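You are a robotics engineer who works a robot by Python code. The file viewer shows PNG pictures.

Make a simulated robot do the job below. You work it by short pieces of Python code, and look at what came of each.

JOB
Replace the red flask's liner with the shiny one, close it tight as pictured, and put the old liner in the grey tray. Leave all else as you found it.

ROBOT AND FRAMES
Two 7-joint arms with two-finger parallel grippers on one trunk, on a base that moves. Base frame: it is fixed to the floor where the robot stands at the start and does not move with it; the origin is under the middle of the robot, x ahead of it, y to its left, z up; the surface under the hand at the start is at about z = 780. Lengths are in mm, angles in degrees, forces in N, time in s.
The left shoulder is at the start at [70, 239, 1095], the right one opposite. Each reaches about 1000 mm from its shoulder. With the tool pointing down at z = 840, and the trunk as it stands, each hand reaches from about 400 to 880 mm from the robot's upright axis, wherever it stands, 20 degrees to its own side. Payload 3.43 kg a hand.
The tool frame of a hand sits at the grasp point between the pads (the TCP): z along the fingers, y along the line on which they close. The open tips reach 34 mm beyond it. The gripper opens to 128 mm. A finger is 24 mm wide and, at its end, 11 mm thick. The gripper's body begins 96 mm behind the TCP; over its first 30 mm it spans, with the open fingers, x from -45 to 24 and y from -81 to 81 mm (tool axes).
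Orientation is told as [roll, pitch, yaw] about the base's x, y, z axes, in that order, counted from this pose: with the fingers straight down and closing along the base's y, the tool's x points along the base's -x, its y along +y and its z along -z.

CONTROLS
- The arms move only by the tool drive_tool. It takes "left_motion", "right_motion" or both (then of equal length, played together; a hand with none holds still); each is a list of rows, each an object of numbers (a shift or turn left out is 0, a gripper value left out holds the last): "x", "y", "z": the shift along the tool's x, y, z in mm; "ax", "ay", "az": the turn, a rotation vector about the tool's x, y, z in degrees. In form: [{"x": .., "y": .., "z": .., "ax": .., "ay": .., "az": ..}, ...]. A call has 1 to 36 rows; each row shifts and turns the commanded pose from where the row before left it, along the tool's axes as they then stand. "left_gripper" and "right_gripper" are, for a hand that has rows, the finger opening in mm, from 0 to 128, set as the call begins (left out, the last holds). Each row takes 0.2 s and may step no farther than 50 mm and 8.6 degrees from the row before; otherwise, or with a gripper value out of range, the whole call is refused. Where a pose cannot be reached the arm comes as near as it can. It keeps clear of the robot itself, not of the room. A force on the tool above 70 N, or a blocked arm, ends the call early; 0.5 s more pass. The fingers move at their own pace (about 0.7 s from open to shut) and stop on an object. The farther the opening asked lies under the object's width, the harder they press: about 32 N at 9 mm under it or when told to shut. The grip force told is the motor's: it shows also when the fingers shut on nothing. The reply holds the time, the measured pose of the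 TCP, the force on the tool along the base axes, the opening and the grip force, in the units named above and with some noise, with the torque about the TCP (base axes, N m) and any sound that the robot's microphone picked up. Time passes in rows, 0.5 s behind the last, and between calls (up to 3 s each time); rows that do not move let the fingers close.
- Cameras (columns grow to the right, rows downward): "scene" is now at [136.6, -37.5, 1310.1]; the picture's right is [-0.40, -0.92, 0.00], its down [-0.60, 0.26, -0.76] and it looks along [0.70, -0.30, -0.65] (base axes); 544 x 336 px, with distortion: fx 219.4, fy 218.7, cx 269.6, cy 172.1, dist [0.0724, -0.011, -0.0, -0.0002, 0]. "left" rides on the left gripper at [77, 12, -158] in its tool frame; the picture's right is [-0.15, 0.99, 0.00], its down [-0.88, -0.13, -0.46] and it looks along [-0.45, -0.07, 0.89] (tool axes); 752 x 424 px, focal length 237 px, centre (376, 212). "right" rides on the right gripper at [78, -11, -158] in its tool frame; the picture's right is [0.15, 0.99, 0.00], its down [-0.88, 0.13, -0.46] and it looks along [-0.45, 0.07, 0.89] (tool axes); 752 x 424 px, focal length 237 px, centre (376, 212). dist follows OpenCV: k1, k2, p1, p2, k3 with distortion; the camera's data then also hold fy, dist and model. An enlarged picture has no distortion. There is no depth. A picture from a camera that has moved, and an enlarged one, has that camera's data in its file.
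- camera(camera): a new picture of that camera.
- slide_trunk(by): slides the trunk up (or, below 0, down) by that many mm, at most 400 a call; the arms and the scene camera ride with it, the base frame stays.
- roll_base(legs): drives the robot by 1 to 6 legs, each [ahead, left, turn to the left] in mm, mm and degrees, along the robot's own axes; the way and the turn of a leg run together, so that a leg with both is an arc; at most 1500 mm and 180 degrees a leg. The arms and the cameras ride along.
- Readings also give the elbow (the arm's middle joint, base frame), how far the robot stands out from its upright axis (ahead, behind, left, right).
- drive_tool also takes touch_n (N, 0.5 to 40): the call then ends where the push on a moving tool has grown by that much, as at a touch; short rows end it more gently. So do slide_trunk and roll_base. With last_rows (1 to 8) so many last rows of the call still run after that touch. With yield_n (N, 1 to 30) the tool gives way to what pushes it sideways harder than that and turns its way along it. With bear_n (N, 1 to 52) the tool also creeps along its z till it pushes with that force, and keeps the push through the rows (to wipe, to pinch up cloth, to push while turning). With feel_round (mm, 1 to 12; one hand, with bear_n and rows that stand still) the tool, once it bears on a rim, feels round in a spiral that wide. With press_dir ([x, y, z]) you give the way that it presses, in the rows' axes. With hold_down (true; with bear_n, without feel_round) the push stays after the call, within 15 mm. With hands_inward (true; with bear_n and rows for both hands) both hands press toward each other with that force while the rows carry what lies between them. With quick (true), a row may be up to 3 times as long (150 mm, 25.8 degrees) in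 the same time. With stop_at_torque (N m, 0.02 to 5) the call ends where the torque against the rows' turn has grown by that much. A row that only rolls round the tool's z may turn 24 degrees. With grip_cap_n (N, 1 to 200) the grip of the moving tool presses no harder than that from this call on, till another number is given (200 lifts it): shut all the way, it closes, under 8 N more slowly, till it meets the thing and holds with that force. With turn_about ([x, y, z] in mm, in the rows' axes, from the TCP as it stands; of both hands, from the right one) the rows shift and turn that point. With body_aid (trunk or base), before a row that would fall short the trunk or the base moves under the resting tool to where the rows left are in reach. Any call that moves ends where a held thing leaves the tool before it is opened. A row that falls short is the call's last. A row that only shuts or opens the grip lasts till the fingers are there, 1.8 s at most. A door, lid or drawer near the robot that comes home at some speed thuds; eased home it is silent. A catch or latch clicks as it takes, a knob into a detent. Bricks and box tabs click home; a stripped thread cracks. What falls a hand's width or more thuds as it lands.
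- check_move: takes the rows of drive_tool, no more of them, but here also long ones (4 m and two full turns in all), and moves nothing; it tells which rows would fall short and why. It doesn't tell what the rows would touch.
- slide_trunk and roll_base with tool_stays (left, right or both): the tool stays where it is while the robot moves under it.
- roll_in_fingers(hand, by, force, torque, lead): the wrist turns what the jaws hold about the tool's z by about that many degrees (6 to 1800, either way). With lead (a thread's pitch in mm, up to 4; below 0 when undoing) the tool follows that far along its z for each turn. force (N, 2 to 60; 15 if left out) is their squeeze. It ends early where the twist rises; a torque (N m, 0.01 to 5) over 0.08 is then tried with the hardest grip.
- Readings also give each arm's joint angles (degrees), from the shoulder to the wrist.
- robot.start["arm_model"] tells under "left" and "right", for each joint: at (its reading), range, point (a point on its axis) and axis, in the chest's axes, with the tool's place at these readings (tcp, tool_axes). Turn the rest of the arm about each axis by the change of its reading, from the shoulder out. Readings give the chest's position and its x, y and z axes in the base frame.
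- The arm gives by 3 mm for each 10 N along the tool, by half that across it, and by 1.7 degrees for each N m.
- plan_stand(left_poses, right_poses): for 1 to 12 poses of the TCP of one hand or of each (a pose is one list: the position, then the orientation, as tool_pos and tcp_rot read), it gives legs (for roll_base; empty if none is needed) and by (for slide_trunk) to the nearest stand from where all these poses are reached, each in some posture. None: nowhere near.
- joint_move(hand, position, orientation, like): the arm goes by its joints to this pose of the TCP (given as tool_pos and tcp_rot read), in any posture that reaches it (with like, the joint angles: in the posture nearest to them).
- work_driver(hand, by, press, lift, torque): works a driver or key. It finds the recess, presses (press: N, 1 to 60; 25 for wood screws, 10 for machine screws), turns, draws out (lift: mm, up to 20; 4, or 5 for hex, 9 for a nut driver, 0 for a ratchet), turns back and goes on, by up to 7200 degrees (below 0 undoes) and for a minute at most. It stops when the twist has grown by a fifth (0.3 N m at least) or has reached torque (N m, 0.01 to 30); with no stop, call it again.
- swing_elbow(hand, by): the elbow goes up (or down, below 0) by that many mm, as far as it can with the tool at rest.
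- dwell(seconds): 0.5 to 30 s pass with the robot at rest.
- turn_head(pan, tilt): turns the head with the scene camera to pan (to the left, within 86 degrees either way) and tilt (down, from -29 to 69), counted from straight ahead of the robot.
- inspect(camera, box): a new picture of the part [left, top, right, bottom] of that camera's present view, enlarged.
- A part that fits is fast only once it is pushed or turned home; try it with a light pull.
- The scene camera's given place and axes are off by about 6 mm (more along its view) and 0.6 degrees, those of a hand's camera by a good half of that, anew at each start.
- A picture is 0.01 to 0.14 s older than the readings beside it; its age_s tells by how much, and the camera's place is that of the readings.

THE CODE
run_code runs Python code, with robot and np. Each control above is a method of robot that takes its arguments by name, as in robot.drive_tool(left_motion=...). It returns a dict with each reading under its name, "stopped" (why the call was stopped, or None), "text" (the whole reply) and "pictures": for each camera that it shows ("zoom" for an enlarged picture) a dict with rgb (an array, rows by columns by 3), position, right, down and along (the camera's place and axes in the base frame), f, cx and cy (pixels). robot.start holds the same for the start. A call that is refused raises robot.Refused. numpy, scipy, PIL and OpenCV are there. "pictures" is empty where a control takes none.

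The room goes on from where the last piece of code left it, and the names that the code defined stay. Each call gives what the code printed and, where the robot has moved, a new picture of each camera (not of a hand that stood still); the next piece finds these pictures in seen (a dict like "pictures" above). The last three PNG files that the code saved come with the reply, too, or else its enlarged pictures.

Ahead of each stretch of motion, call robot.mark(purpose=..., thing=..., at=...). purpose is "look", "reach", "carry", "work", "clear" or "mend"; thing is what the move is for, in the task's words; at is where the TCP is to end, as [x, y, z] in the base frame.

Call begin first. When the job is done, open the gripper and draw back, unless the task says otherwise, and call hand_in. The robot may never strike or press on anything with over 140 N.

Request:
begin()

```text
The code runs in /workdir/runs/start0.
time_s: 0.0
left_tool_pos: [710.5, 62.7, 1137.5]
left_tcp_rot: [0.0, 0.0, 0.0]
left_ft_force: [-0.4, 1.3, -1.0]
left_ft_torque: [0.03, -0.01, -0.01]
left_gripper_width: 128.2
left_grasp_force: 0.0
left_joint angles: [112.7, 8.8, -87.1, 52.5, -75.6, 108.3, -133.4]
left_elbow: [461.9, 274.8, 1259.5]
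right_tool_pos: [428.8, -428.3, 1081.5]
right_tcp_rot: [0.1, 0.1, 0.0]
right_ft_force: [0.1, 0.0, 0.5]
right_ft_torque: [0.04, 0.02, -0.01]
right_gripper_width: 128.1
right_grasp_force: 0.1
right_joint angles: [-5.5, 126.0, 16.9, 117.5, 126.1, -81.7, 32.1]
right_elbow: [126.4, -582.7, 1349.5]
trunk travel left (down, up): [-575.0, 365.0]
robot x, y, heading: [-0.1, 1.2, -0.2]
stands out: [766.0, 299.0, 347.0, 671.0]
chest position: [3.8, -1.3, 1094.3]
chest axes: [[1.0, 0.0, -0.0037], [0.0, 1.0, 0.0015], [0.0037, -0.0015, 1.0]]
head pan, tilt: [-23.5, 40.5]
at 0 s; pictures: scene, right, left
```

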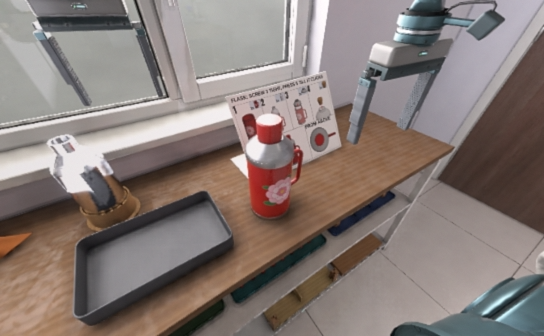

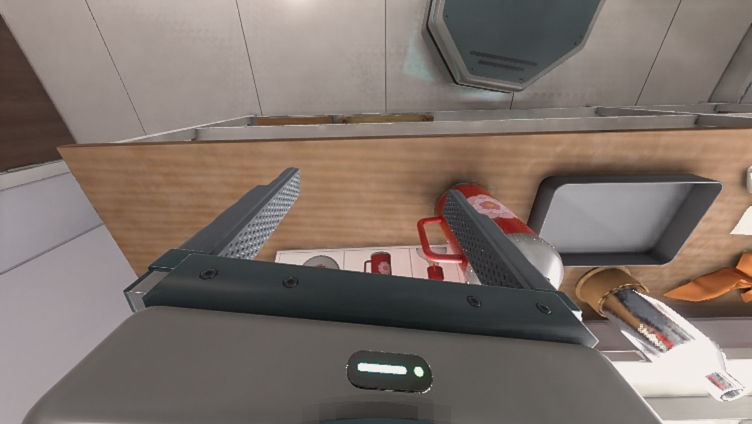

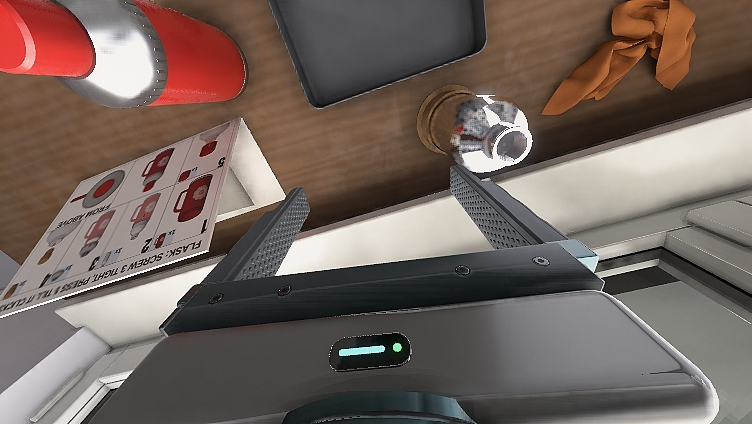

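```python
import numpy as np, json
from PIL import Image
print({k:v for k,v in robot.start.items() if k not in ('pictures','text')})
for k,p in robot.start['pictures'].items():
    print(k,{a:b for a,b in p.items() if a!='rgb'})
r=robot.inspect(camera='scene',box=[220,60,350,190])
print({a:b for a,b in r['pictures']['zoom'].items() if a!='rgb'}, r['pictures']['zoom']['rgb'].shape)
r=robot.inspect(camera='left',box=[0,110,260,320])
r=robot.inspect(camera='scene',box=[220,105,330,225])
```

```text
{'stopped': None, 'time_s': 0.0, 'left_tool_pos': [710.5, 62.7, 1137.5], 'left_tcp_rot': [0.0, 0.0, 0.0], 'left_ft_force': [-0.4, 1.3, -1.0], 'left_ft_torque': [0.03, -0.01, -0.01], 'left_gripper_width': 128.2, 'left_grasp_force': 0.0, 'left_joint angles': [112.7, 8.8, -87.1, 52.5, -75.6, 108.3, -133.4], 'left_elbow': [461.9, 274.8, 1259.5], 'right_tool_pos': [428.8, -428.3, 1081.5], 'right_tcp_rot': [0.1, 0.1, 0.0], 'right_ft_force': [0.1, 0.0, 0.5], 'right_ft_torque': [0.04, 0.02, -0.01], 'right_gripper_width': 128.1, 'right_grasp_force': 0.1, 'right_joint angles': [-5.5, 126.0, 16.9, 117.5, 126.1, -81.7, 32.1], 'right_elbow': [126.4, -582.7, 1349.5], 'trunk travel left (down, up)': [-575.0, 365.0], 'robot x, y, heading': [-0.1, 1.2, -0.2], 'stands out': [766.0, 299.0, 347.0, 671.0], 'chest position': [3.8, -1.3, 1094.3], 'chest axes': [[1.0, 0.0, -0.0037], [0.0, 1.0, 0.0015], [0.0037, -0.0015, 1.0]], 'head pan, tilt': [-23.5, 40.5], 'arm_model': {'left': {'at': [112.74, 8.84, -87.11, 52.49, -75.56, 108.31, -133.36], 'range': [[-66.0, 170.0], [-23.0, 147.0], [-147.0, 147.0], [2.0, 144.0], [-164.0, 164.0], [-115.0, 115.0], [-172.0, 172.0]], 'point': [[66.0, 164.9, 0.4], [66.0, 241.1, 0.2], [182.9, 260.9, 49.7], [459.7, 275.0, 168.7], [550.9, 224.4, 211.0], [699.8, 66.7, 284.3],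 [700.2, 66.6, 229.3]], 'axis': [[0.0, -1.0, 0.0015], [-0.39, 0.0014, 0.9208], [-0.9099, -0.1543, -0.3851], [0.3966, -0.0513, -0.9166], [-0.6505, 0.6888, -0.32], [0.7262, 0.6875, 0.0036], [-0.0069, 0.002, 1.0]], 'slides': [False, False, False, False, False, False, False], 'tcp': [701.5, 66.3, 48.3], 'tool_axes': [[-1.0, -0.0013, -0.0069], [-0.0013, 1.0, -0.002], [0.0069, -0.002, -1.0]]}, 'right': {'at': [-5.49, 125.97, 16.92, 117.49, 126.1, -81.66, 32.05], 'range': [[-66.0, 170.0], [-23.0, 147.0], [-147.0, 147.0], [2.0, 144.0], [-164.0, 164.0], [-115.0, 115.0], [-172.0, 172.0]], 'point': [[66.0, -161.6, 0.8], [66.0, -237.8, 1.0], [72.9, -341.7, 76.3], [120.9, -578.5, 256.8], [227.6, -542.8, 260.9], [419.7, -422.6, 228.6], [420.0, -422.7, 173.6]], 'axis': [[0.0, -1.0, 0.0015], [-0.9958, 0.0001, 0.092], [0.054, -0.8084, 0.5861], [-0.2186, 0.5632, 0.7969], [0.8394, 0.525, -0.1408], [0.5309, -0.8474, 0.0052], [0.0064, -0.0021, -1.0]], 'slides': [False, False, False, False, False, False, False], 'tcp': [421.2, -423.1, -7.4], 'tool_axes': [[-1.0, -0.0002, -0.0064], [-0.0002, 1.0, -0.0021], [0.0064, -0.0021, -1.0]]}}}
scene {'position': array([ 136.6,  -37.5, 1310.1]), 'right': array([-3.983e-01, -9.172e-01,  1.000e-04]), 'down': array([-0.5981,  0.2597, -0.7582]), 'along': array([ 0.6954, -0.3021, -0.6521]), 'f': 219.4, 'cx': 269.6, 'cy': 172.1, 'fy': 218.7, 'dist': array([ 0.0724, -0.011 , -0.    , -0.0002,  0.    ]), 'model': 'radial', 'age_s': 0.133}
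right {'position': array([ 351.5, -437.9, 1241.3]), 'right': array([-1.464e-01,  9.892e-01,  4.000e-04]), 'down': array([0.8812, 0.1302, 0.4544]), 'along': array([ 0.4495,  0.0669, -0.8908]), 'f': 236.7, 'cx': 376.0, 'cy': 212.0, 'age_s': 0.133}
left {'position': array([ 632.2,   73.8, 1294.4]), 'right': array([ 1.447e-01,  9.895e-01, -2.000e-04]), 'down': array([ 0.8816, -0.1288,  0.454 ]), 'along': array([ 0.4492, -0.0659, -0.8909]), 'f': 236.7, 'cx': 376.0, 'cy': 212.0, 'age_s': 0.126}
{'position': array([ 136.6,  -37.5, 1310.1]), 'right': array([-3.983e-01, -9.172e-01,  1.000e-04]), 'down': array([-0.5981,  0.2597, -0.7582]), 'along': array([ 0.6954, -0.3021, -0.6521]), 'f': 568.5, 'cx': 232.7, 'cy': 286.2, 'age_s': 0.133} (333, 544, 3)
at 0 s; pictures: 002_zoom.png, 003_zoom.png, 004_zoom.png
```

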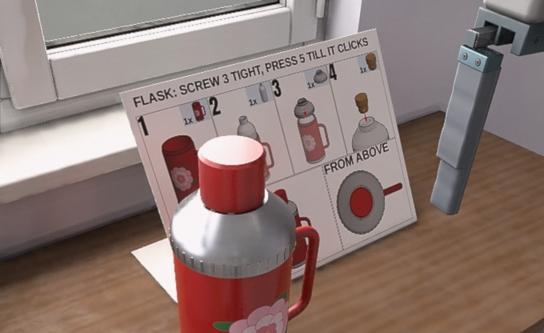

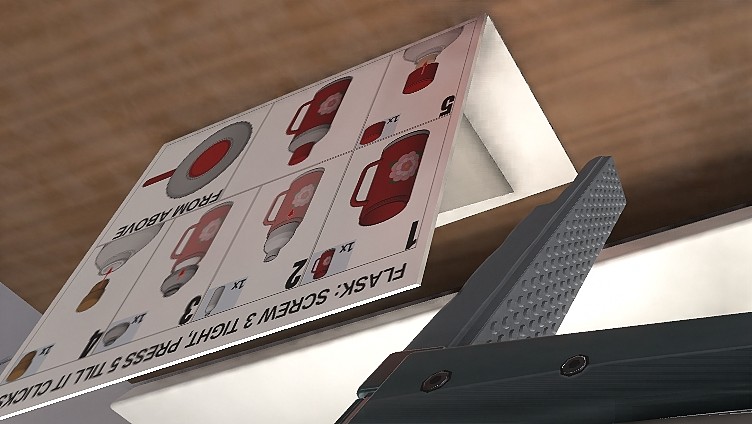

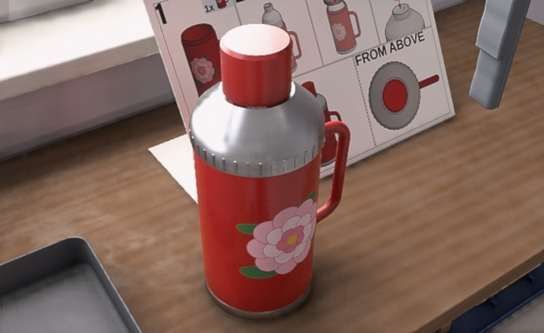

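```python
import cv2
def zoom(cam,box,name=None,scale=1):
    r=robot.inspect(camera=cam,box=box); p=r['pictures']['zoom']
    if name:
        im=Image.fromarray(p['rgb'])
        if scale!=1: im=im.resize((int(im.width*scale),int(im.height*scale)),Image.LANCZOS)
        im.save(name)
    return p
a=zoom('left',[110,110,250,240]); b=zoom('left',[20,160,170,300])
for n,p in (('a.png',a),('b.png',b)):
    Image.fromarray(p['rgb'][::-1,::-1]).resize((1504,848),Image.LANCZOS).save(n)
c=zoom('scene',[255,75,345,135],'c.png',2.5)
```

```text
at 0 s; pictures: a.png, b.png, c.png
```

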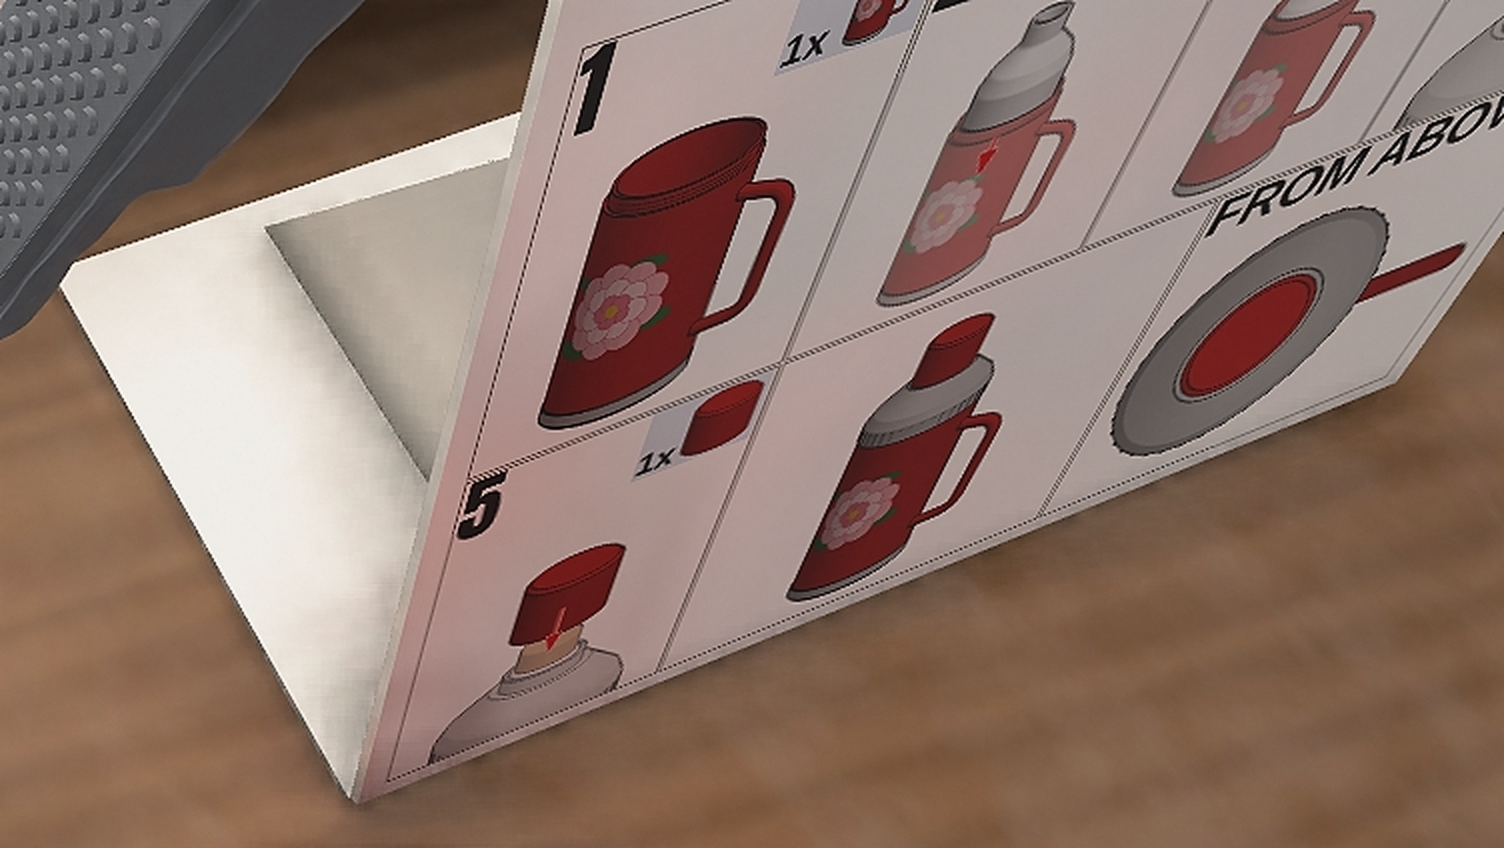

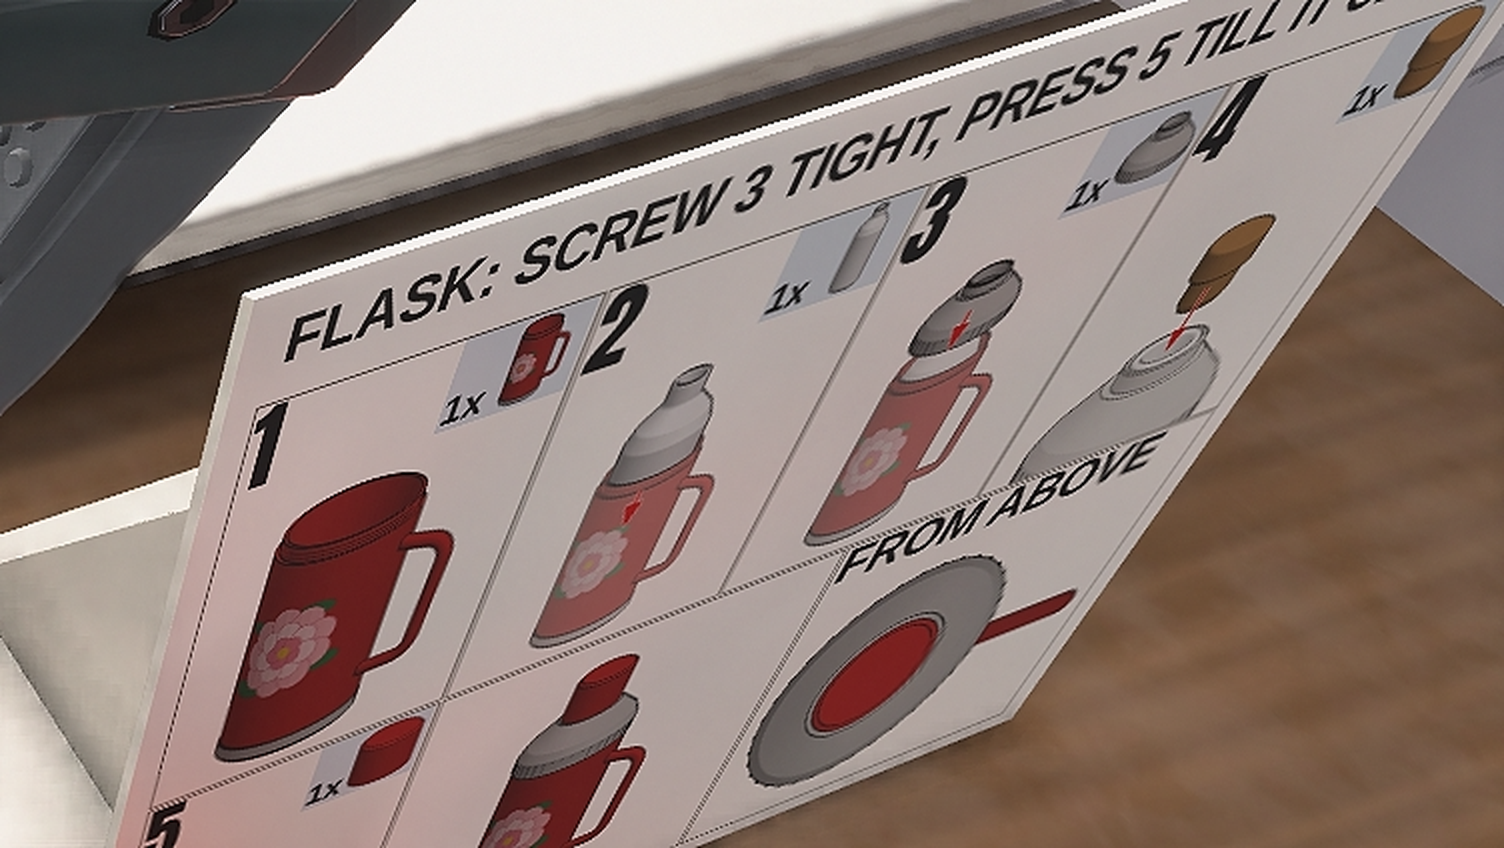

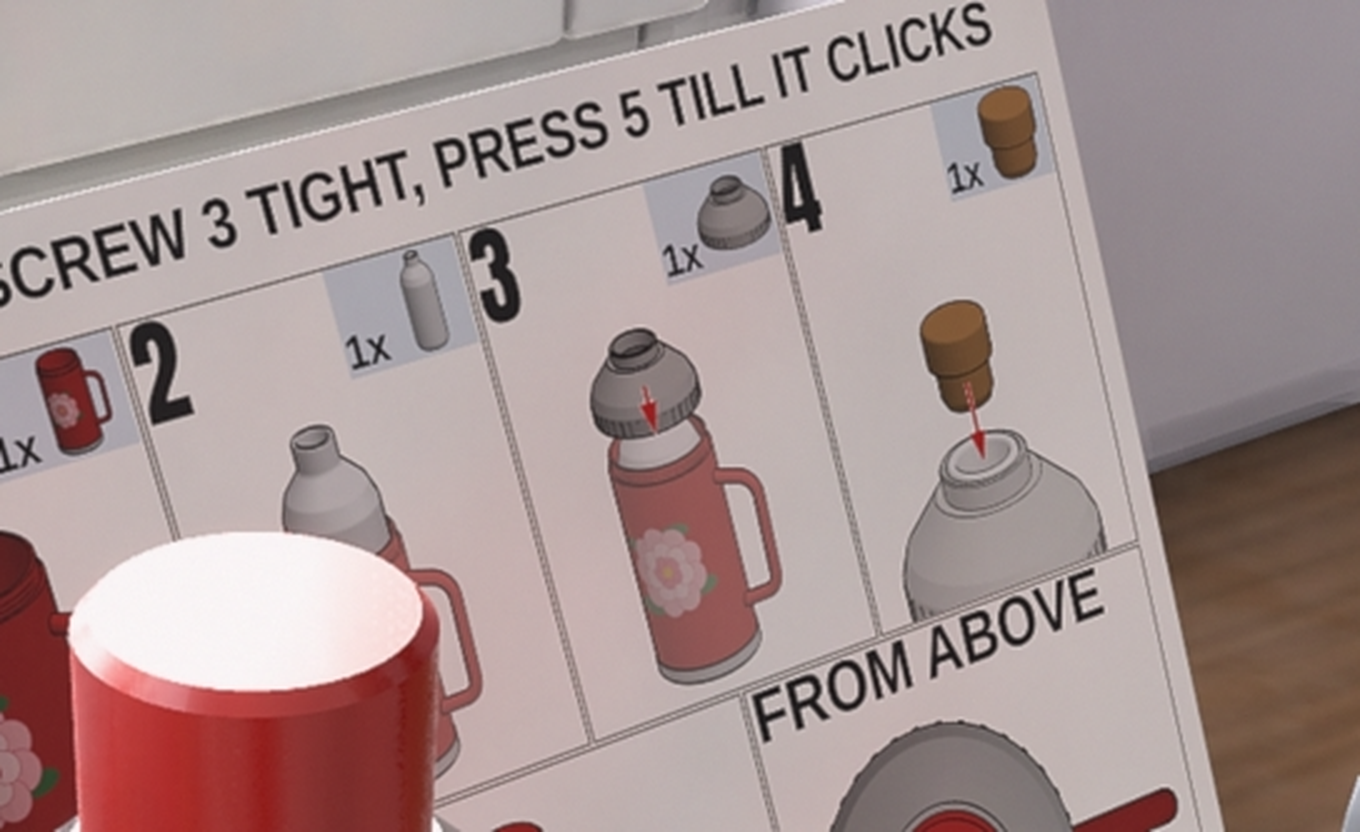

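```python
Z={}
Z['s_flask']=zoom('scene',[225,105,325,225],'a.png',2.5)
Z['l_flask']=zoom('left',[0,0,260,130],'b.png',2)
Z['r_flask']=zoom('right',[400,170,600,300],'c.png',2)
for k,p in Z.items(): print(k,{a:b for a,b in p.items() if a!='rgb'},p['rgb'].shape)
```

```text
s_flask {'position': array([ 136.6,  -37.5, 1310.1]), 'right': array([-3.983e-01, -9.172e-01,  1.000e-04]), 'down': array([-0.5981,  0.2597, -0.7582]), 'along': array([ 0.6954, -0.3021, -0.6521]), 'f': 610.0, 'cx': 257.1, 'cy': 185.7, 'age_s': 0.133} (333, 544, 3)
l_flask {'position': array([ 632.2,   73.8, 1294.4]), 'right': array([ 1.447e-01,  9.895e-01, -2.000e-04]), 'down': array([ 0.8816, -0.1288,  0.454 ]), 'along': array([ 0.4492, -0.0659, -0.8909]), 'f': 684.5, 'cx': 1087.5, 'cy': 613.2, 'age_s': 0.126} (424, 752, 3)
r_flask {'position': array([ 351.5, -437.9, 1241.3]), 'right': array([-1.464e-01,  9.892e-01,  4.000e-04]), 'down': array([0.8812, 0.1302, 0.4544]), 'along': array([ 0.4495,  0.0669, -0.8908]), 'f': 771.9, 'cx': -28.4, 'cy': 137.0, 'age_s': 0.133} (424, 752, 3)
at 0 s; pictures: a.png, b.png, c.png
```

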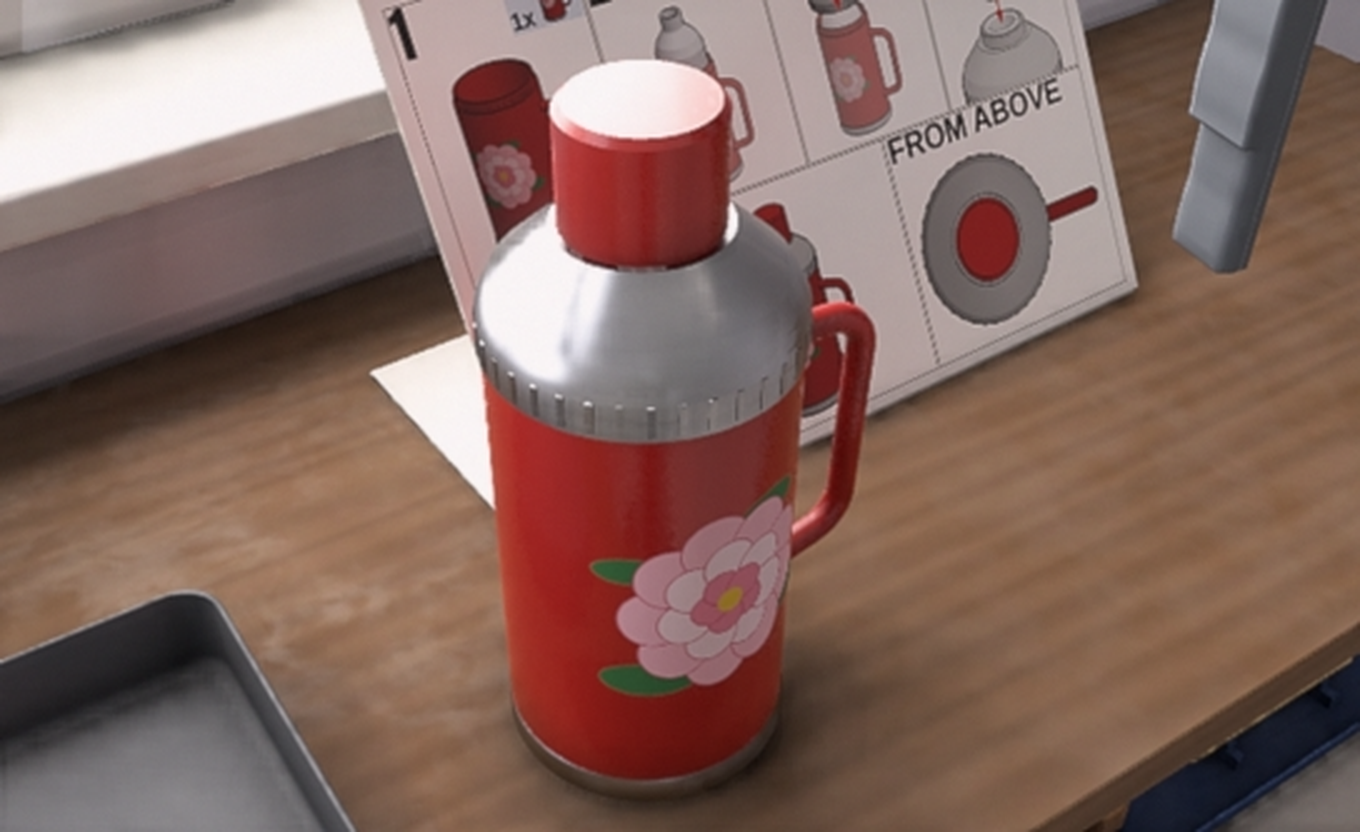

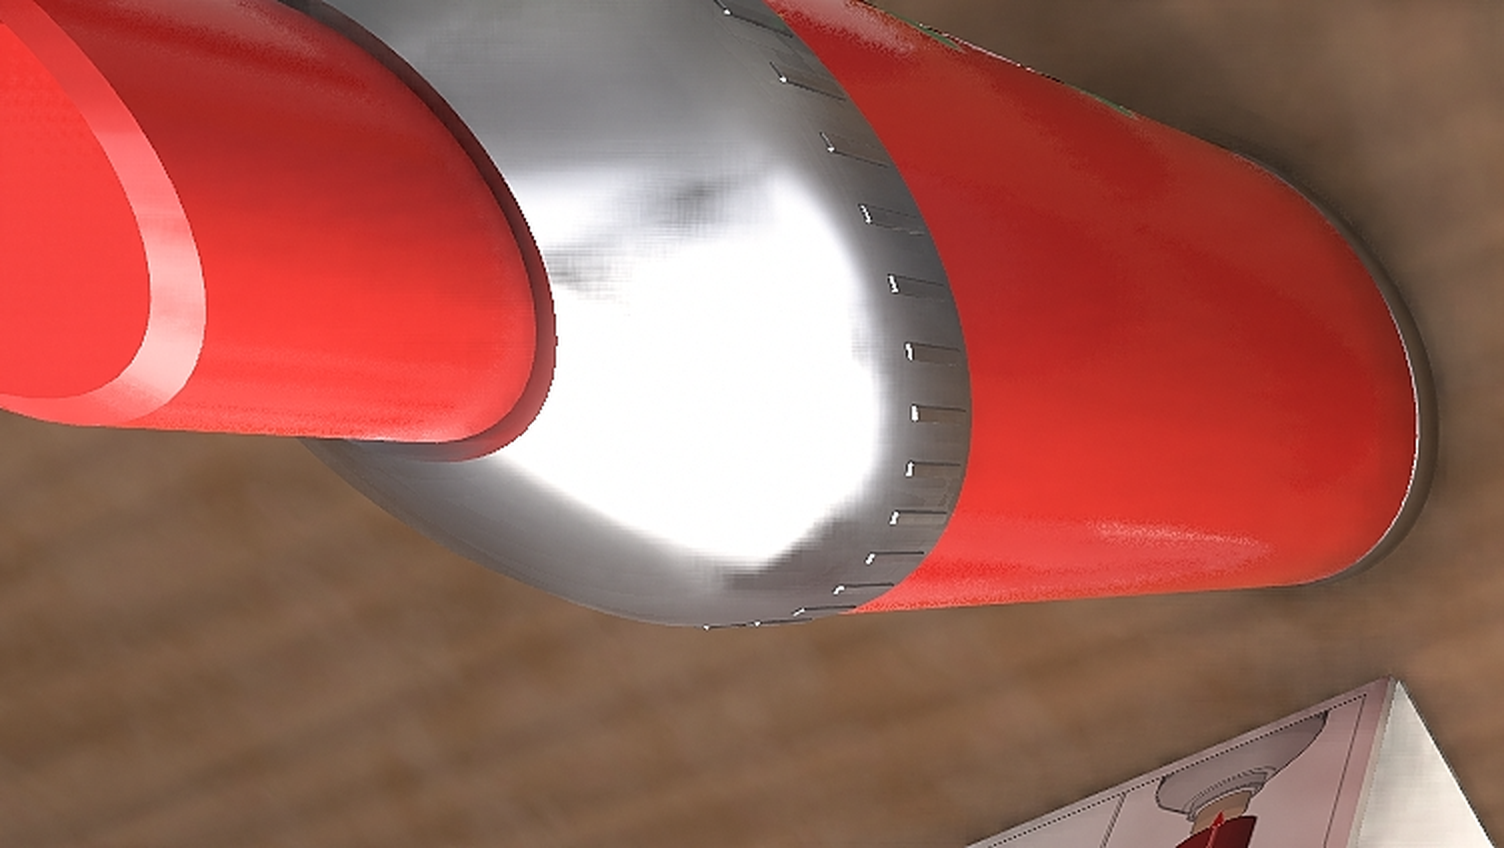

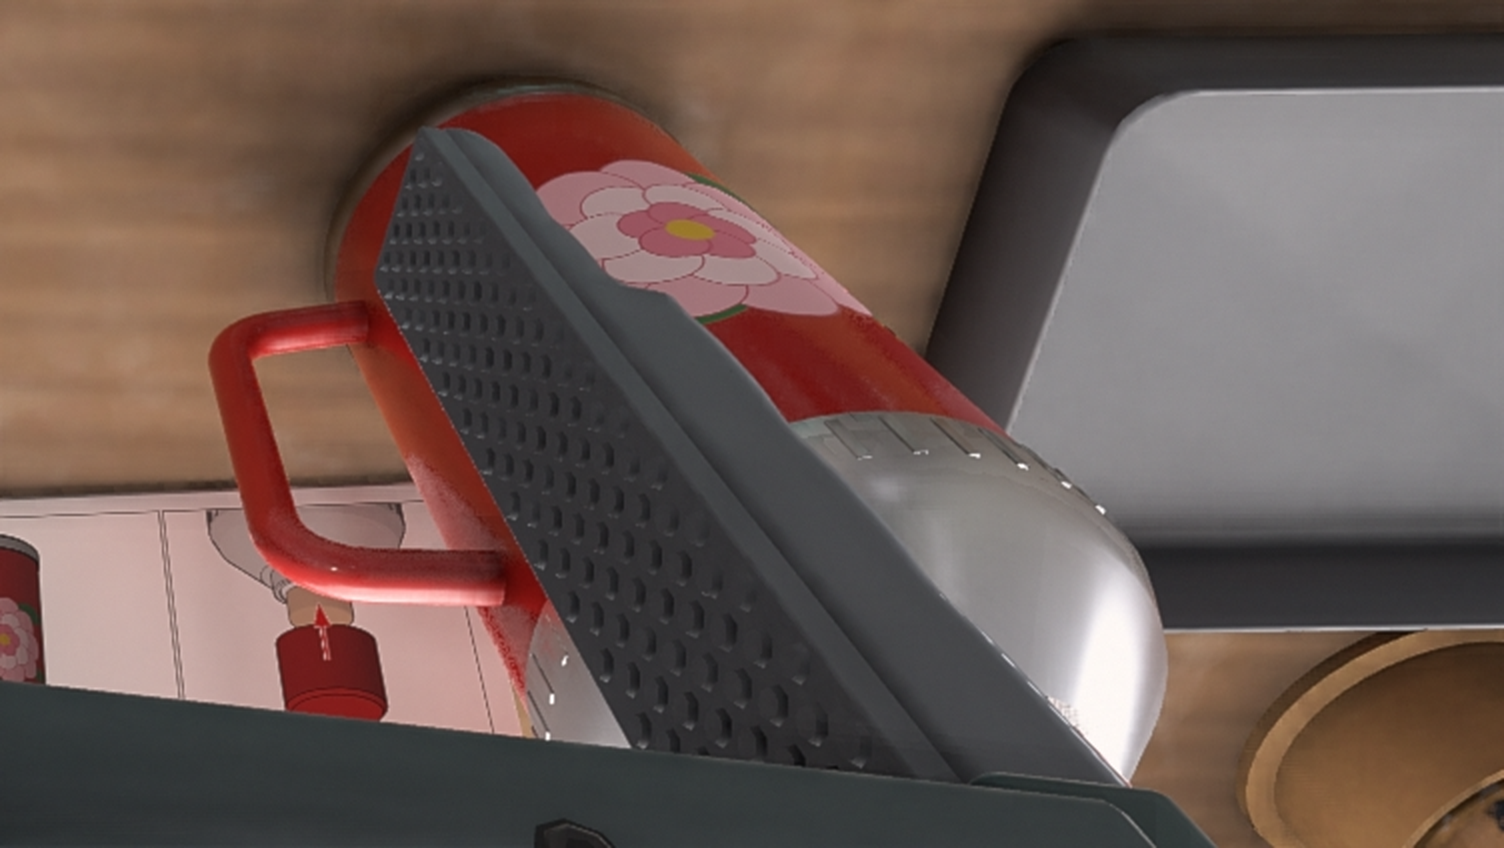

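```python
Z['s_liner']=zoom('scene',[30,125,160,245],'a.png',2.5)
Z['l_liner']=zoom('left',[400,70,560,190],'b.png',2)
Z['r_liner']=zoom('right',[560,255,752,415],'c.png',2)
for k,p in Z.items(): print(k,{a:b for a,b in p.items() if a!='rgb'},p['rgb'].shape)
```

```text
s_flask {'position': array([ 136.6,  -37.5, 1310.1]), 'right': array([-3.983e-01, -9.172e-01,  1.000e-04]), 'down': array([-0.5981,  0.2597, -0.7582]), 'along': array([ 0.6954, -0.3021, -0.6521]), 'f': 610.0, 'cx': 257.1, 'cy': 185.7, 'age_s': 0.133} (333, 544, 3)
l_flask {'position': array([ 632.2,   73.8, 1294.4]), 'right': array([ 1.447e-01,  9.895e-01, -2.000e-04]), 'down': array([ 0.8816, -0.1288,  0.454 ]), 'along': array([ 0.4492, -0.0659, -0.8909]), 'f': 684.5, 'cx': 1087.5, 'cy': 613.2, 'age_s': 0.126} (424, 752, 3)
r_flask {'position': array([ 351.5, -437.9, 1241.3]), 'right': array([-1.464e-01,  9.892e-01,  4.000e-04]), 'down': array([0.8812, 0.1302, 0.4544]), 'along': array([ 0.4495,  0.0669, -0.8908]), 'f': 771.9, 'cx': -28.4, 'cy': 137.0, 'age_s': 0.133} (424, 752, 3)
s_liner {'position': array([ 136.6,  -37.5, 1310.1]), 'right': array([-3.983e-01, -9.172e-01,  1.000e-04]), 'down': array([-0.5981,  0.2597, -0.7582]), 'along': array([ 0.6954, -0.3021, -0.6521]), 'f': 620.4, 'cx': 741.3, 'cy': 130.9, 'age_s': 0.133} (333, 544, 3)
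l_liner {'position': array([ 632.2,   73.8, 1294.4]), 'right': array([ 1.447e-01,  9.895e-01, -2.000e-04]), 'down': array([ 0.8816, -0.1288,  0.454 ]), 'along': array([ 0.4492, -0.0659, -0.8909]), 'f': 836.2, 'cx': 8.5, 'cy': 501.7, 'age_s': 0.126} (424, 752, 3)
r_liner {'position': array([ 351.5, -437.9, 1241.3]), 'right': array([-1.464e-01,  9.892e-01,  4.000e-04]), 'down': array([0.8812, 0.1302, 0.4544]), 'along': array([ 0.4495,  0.0669, -0.8908]), 'f': 627.2, 'cx': -244.4, 'cy': -114.0, 'age_s': 0.133} (424, 752, 3)
at 0 s; pictures: a.png, b.png, c.png
```

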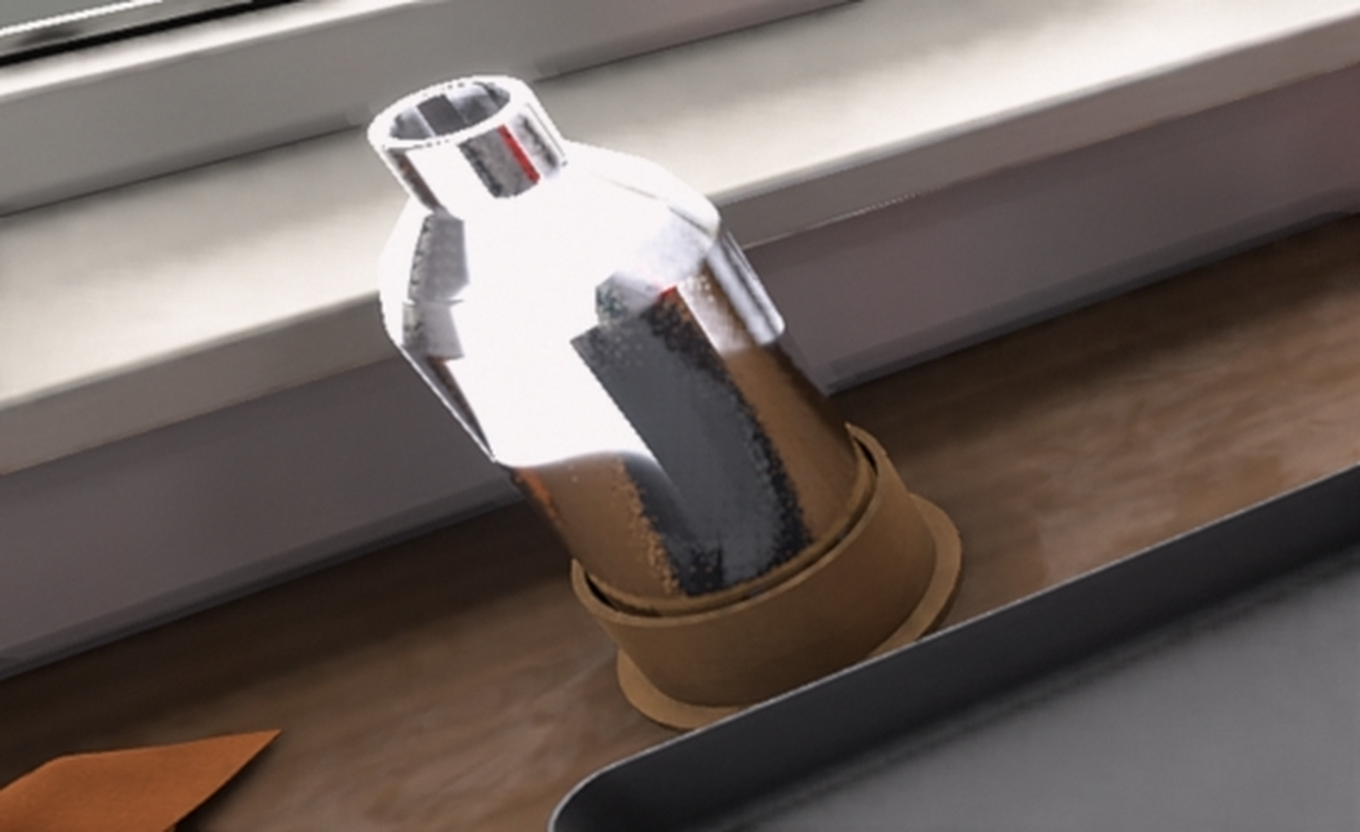

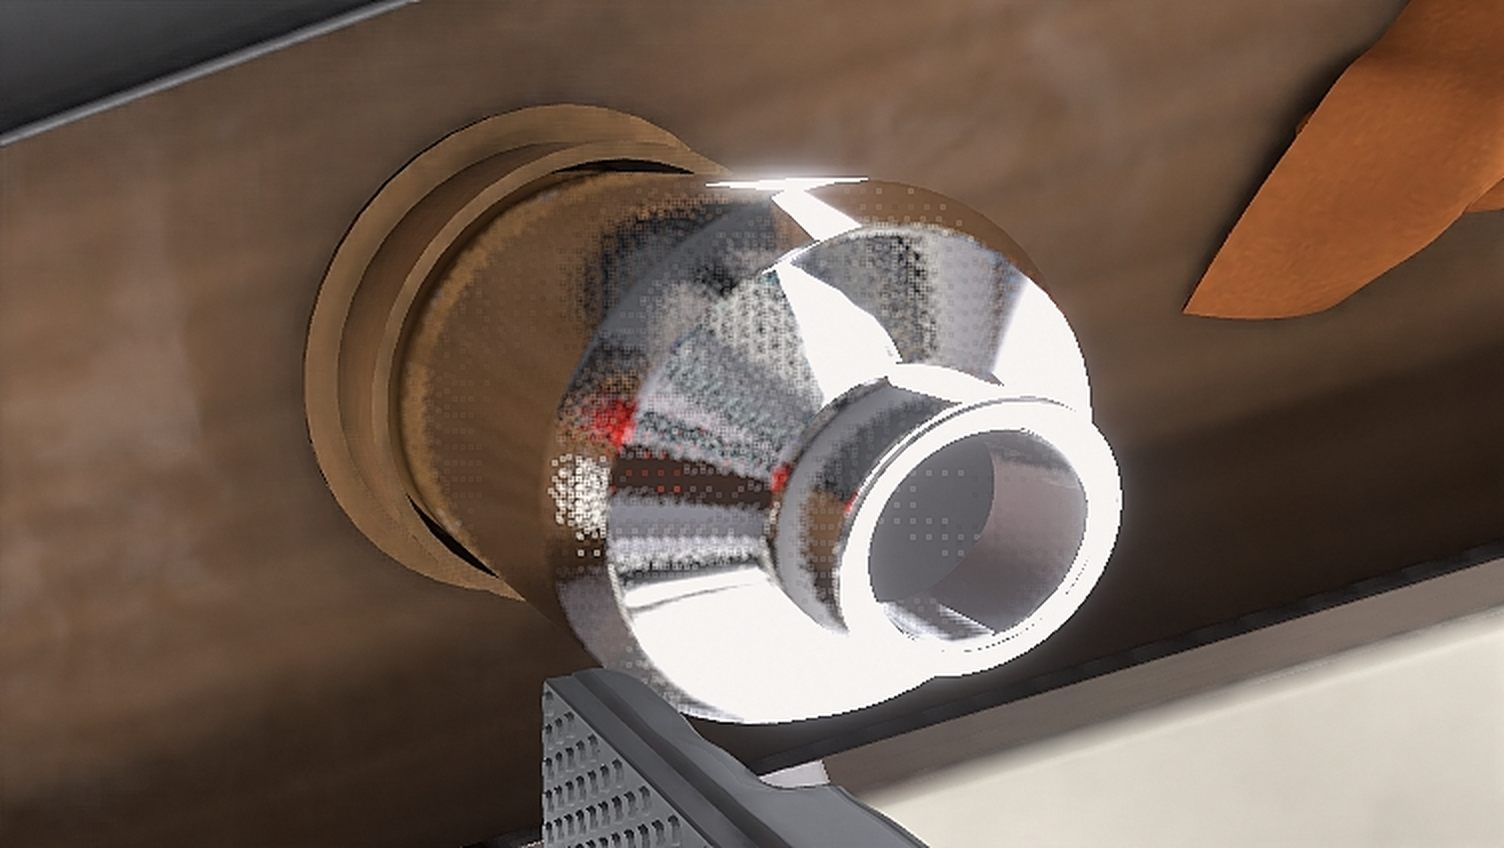

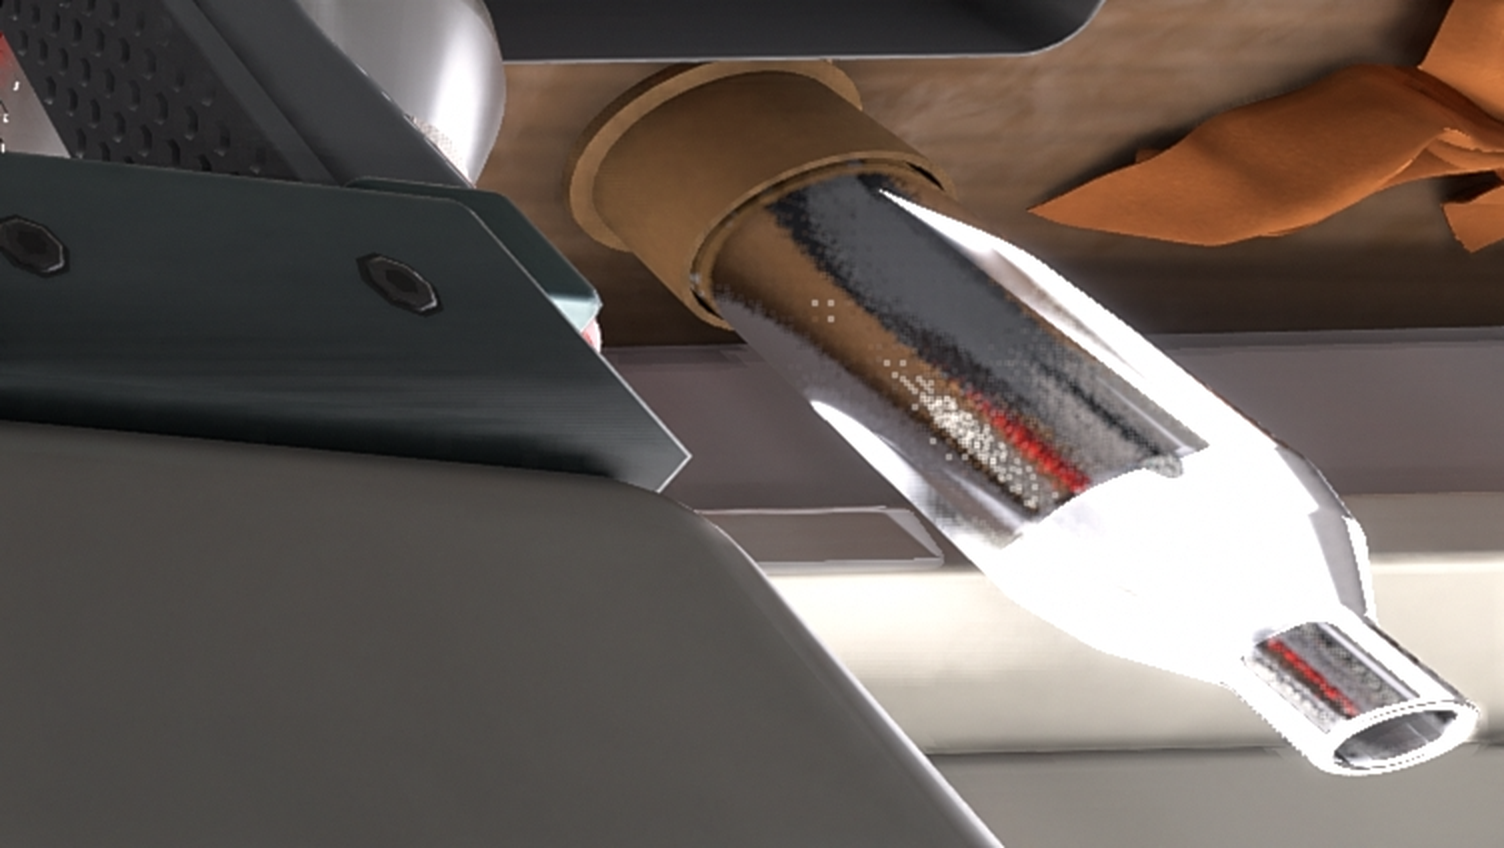

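```python
def ray(p,u,v,s=1):
    u=(u+0.5)/s-0.5 if s!=1 else u; v=(v+0.5)/s-0.5 if s!=1 else v
    x=(u-p['cx'])/p['f']; y=(v-p['cy'])/p.get('fy',p['f'])
    if 'dist' in p:
        K=np.array([[p['f'],0,p['cx']],[0,p['fy'],p['cy']],[0,0,1]])
        x,y=cv2.undistortPoints(np.array([[[u,v]]],float),K,np.array(p['dist'],float))[0,0]
    d=np.array(p['along'])+x*np.array(p['right'])+y*np.array(p['down'])
    return np.array(p['position'],float),d/np.linalg.norm(d)
def tri(*rs):
    A=np.zeros((3,3));b=np.zeros(3)
    for o,d in rs:
        M=np.eye(3)-np.outer(d,d);A+=M;b+=M@o
    X=np.linalg.solve(A,b)
    return X.round(1),[round(float(np.linalg.norm(np.cross(X-o,d))),1) for o,d in rs]
def onz(r,z):
    o,d=r; return (o+d*(z-o[2])/d[2]).round(1)
def proj(p,X,s=1):
    X=np.atleast_2d(X)-np.array(p['position'])
    x=X@p['right'];y=X@p['down'];z=X@p['along'];x=x/z;y=y/z
    if 'dist' in p:
        k=p['dist'];r2=x*x+y*y;g=1+k[0]*r2+k[1]*r2*r2;x=x*g;y=y*g
    u=x*p['f']+p['cx'];v=y*p.get('fy',p['f'])+p['cy']
    return np.stack([(u+0.5)*s-0.5,(v+0.5)*s-0.5],1)
print('liner top',tri(ray(Z['s_liner'],450,112,2.5),ray(Z['l_liner'],980,538,2),ray(Z['r_liner'],1397,735,2)))
print('liner top lr',tri(ray(Z['l_liner'],980,538,2),ray(Z['r_liner'],1397,735,2)))
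print('cloth tip',tri(ray(Z['s_liner'],280,731,2.5),ray(Z['l_liner'],1184,314,2),ray(Z['r_liner'],1028,210,2)))
print('flower',tri(ray(Z['s_flask'],730,597,2.5),ray(Z['r_flask'],689,229,2)))
S=robot.start['pictures']
for n,(u,v) in dict(t1=(205,192),t2=(233,238),t3=(80,319),t4=(76,243),tabcorner=(453,146),tabedge=(160,335),back=(352,103),cardR=(341,147),cardL=(230,158)).items():
    print(n,onz(ray(S['scene'],u,v),780),onz(ray(S['scene'],u,v),820))
for n,(u,v) in dict(c=(57,147),e1=(400,137),e2=(750,127),t1=(545,177),t2=(722,181),t3=(668,264),cardR=(276,251),).items():
    print('R',n,onz(ray(S['right'],u,v),780),onz(ray(S['right'],u,v),820))
for n,(u,v) in dict(card=(241,118),cardback=(287,194),t1=(315,108),t2=(485,50)).items():
    print('L',n,onz(ray(S['left'],u,v),780),onz(ray(S['left'],u,v),820))
print(tri(ray(S['scene'],453,146),ray(S['right'],57,147)))
print(tri(ray(Z['s_flask'],371,373,2.5),ray(S['left'],287,194)))
```

```text
liner top (array([ 706.9,  210.5, 1032.7]), [3.6, 2.1, 3.7])
liner top lr (array([ 708.1,  214.8, 1027.7]), [0.8, 0.8])
cloth tip (array([722.2, 396.2, 778.5]), [3.6, 1.7, 3.8])
flower (array([ 489.9, -229.1,  896.4]), [3.8, 3.8])
t1 [694.  -45.2 780. ] [652.  -44.6 820. ]
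t2 [488.  -81.4 780. ] [461.5 -78.1 820. ]
t3 [437.3 246.7 780. ] [414.6 225.3 820. ]
t4 [642.3 290.2 780. ] [604.1 265.5 820. ]
tabcorner [  553.4 -1038.6   780. ] [ 522.  -963.1  820. ]
tabedge [341.3 104.9 780. ] [325.8  94.1 820. ]
back [1071.4 -956.7  780. ] [1000.9 -887.3  820. ]
cardR [ 731.5 -625.7  780. ] [ 686.6 -581.3  820. ]
cardL [ 844.3 -172.5  780. ] [ 790.9 -162.3  820. ]
R c [  535.3 -1029.    780. ] [ 519.3 -977.7  820. ]
R e1 [ 420.8 -381.8  780. ] [ 414.8 -386.6  820. ]
R e2 [308.5 255.4 780. ] [312.2 195.3 820. ]
R t1 [454.9 -74.8 780. ] [ 445.9 -106.2  820. ]
R t2 [409.8 288.7 780. ] [404.8 225.7 820. ]
R t3 [621.4 330.  780. ] [598.  263.4 820. ]
R cardR [ 722.6 -624.2  780. ] [ 690.4 -608.   820. ]
L card [ 640.2 -204.3  780. ] [ 639.5 -182.7  820. ]
L cardback [ 814.4 -164.2  780. ] [ 800.2 -145.7  820. ]
L t1 [643.8 -50.9 780. ] [642.9 -41.2 820. ]
L t2 [594.7 278.4 780. ] [597.6 262.5 820. ]
(array([ 525.6, -983.4,  812.1]), [4.8, 4.8])
(array([ 810., -162.,  798.]), [5.6, 5.6])
at 0 s; pictures: none, as the robot has not moved
```

```python
Z['s_tray']=zoom('scene',[60,180,250,330],'a.png',2.5)
Z['l_tray']=zoom('left',[260,0,500,130],'b.png',2)
Z['r_tray']=zoom('right',[520,150,752,290],'c.png',2)
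```

```text
at 0 s; pictures: a.png, b.png, c.png
```

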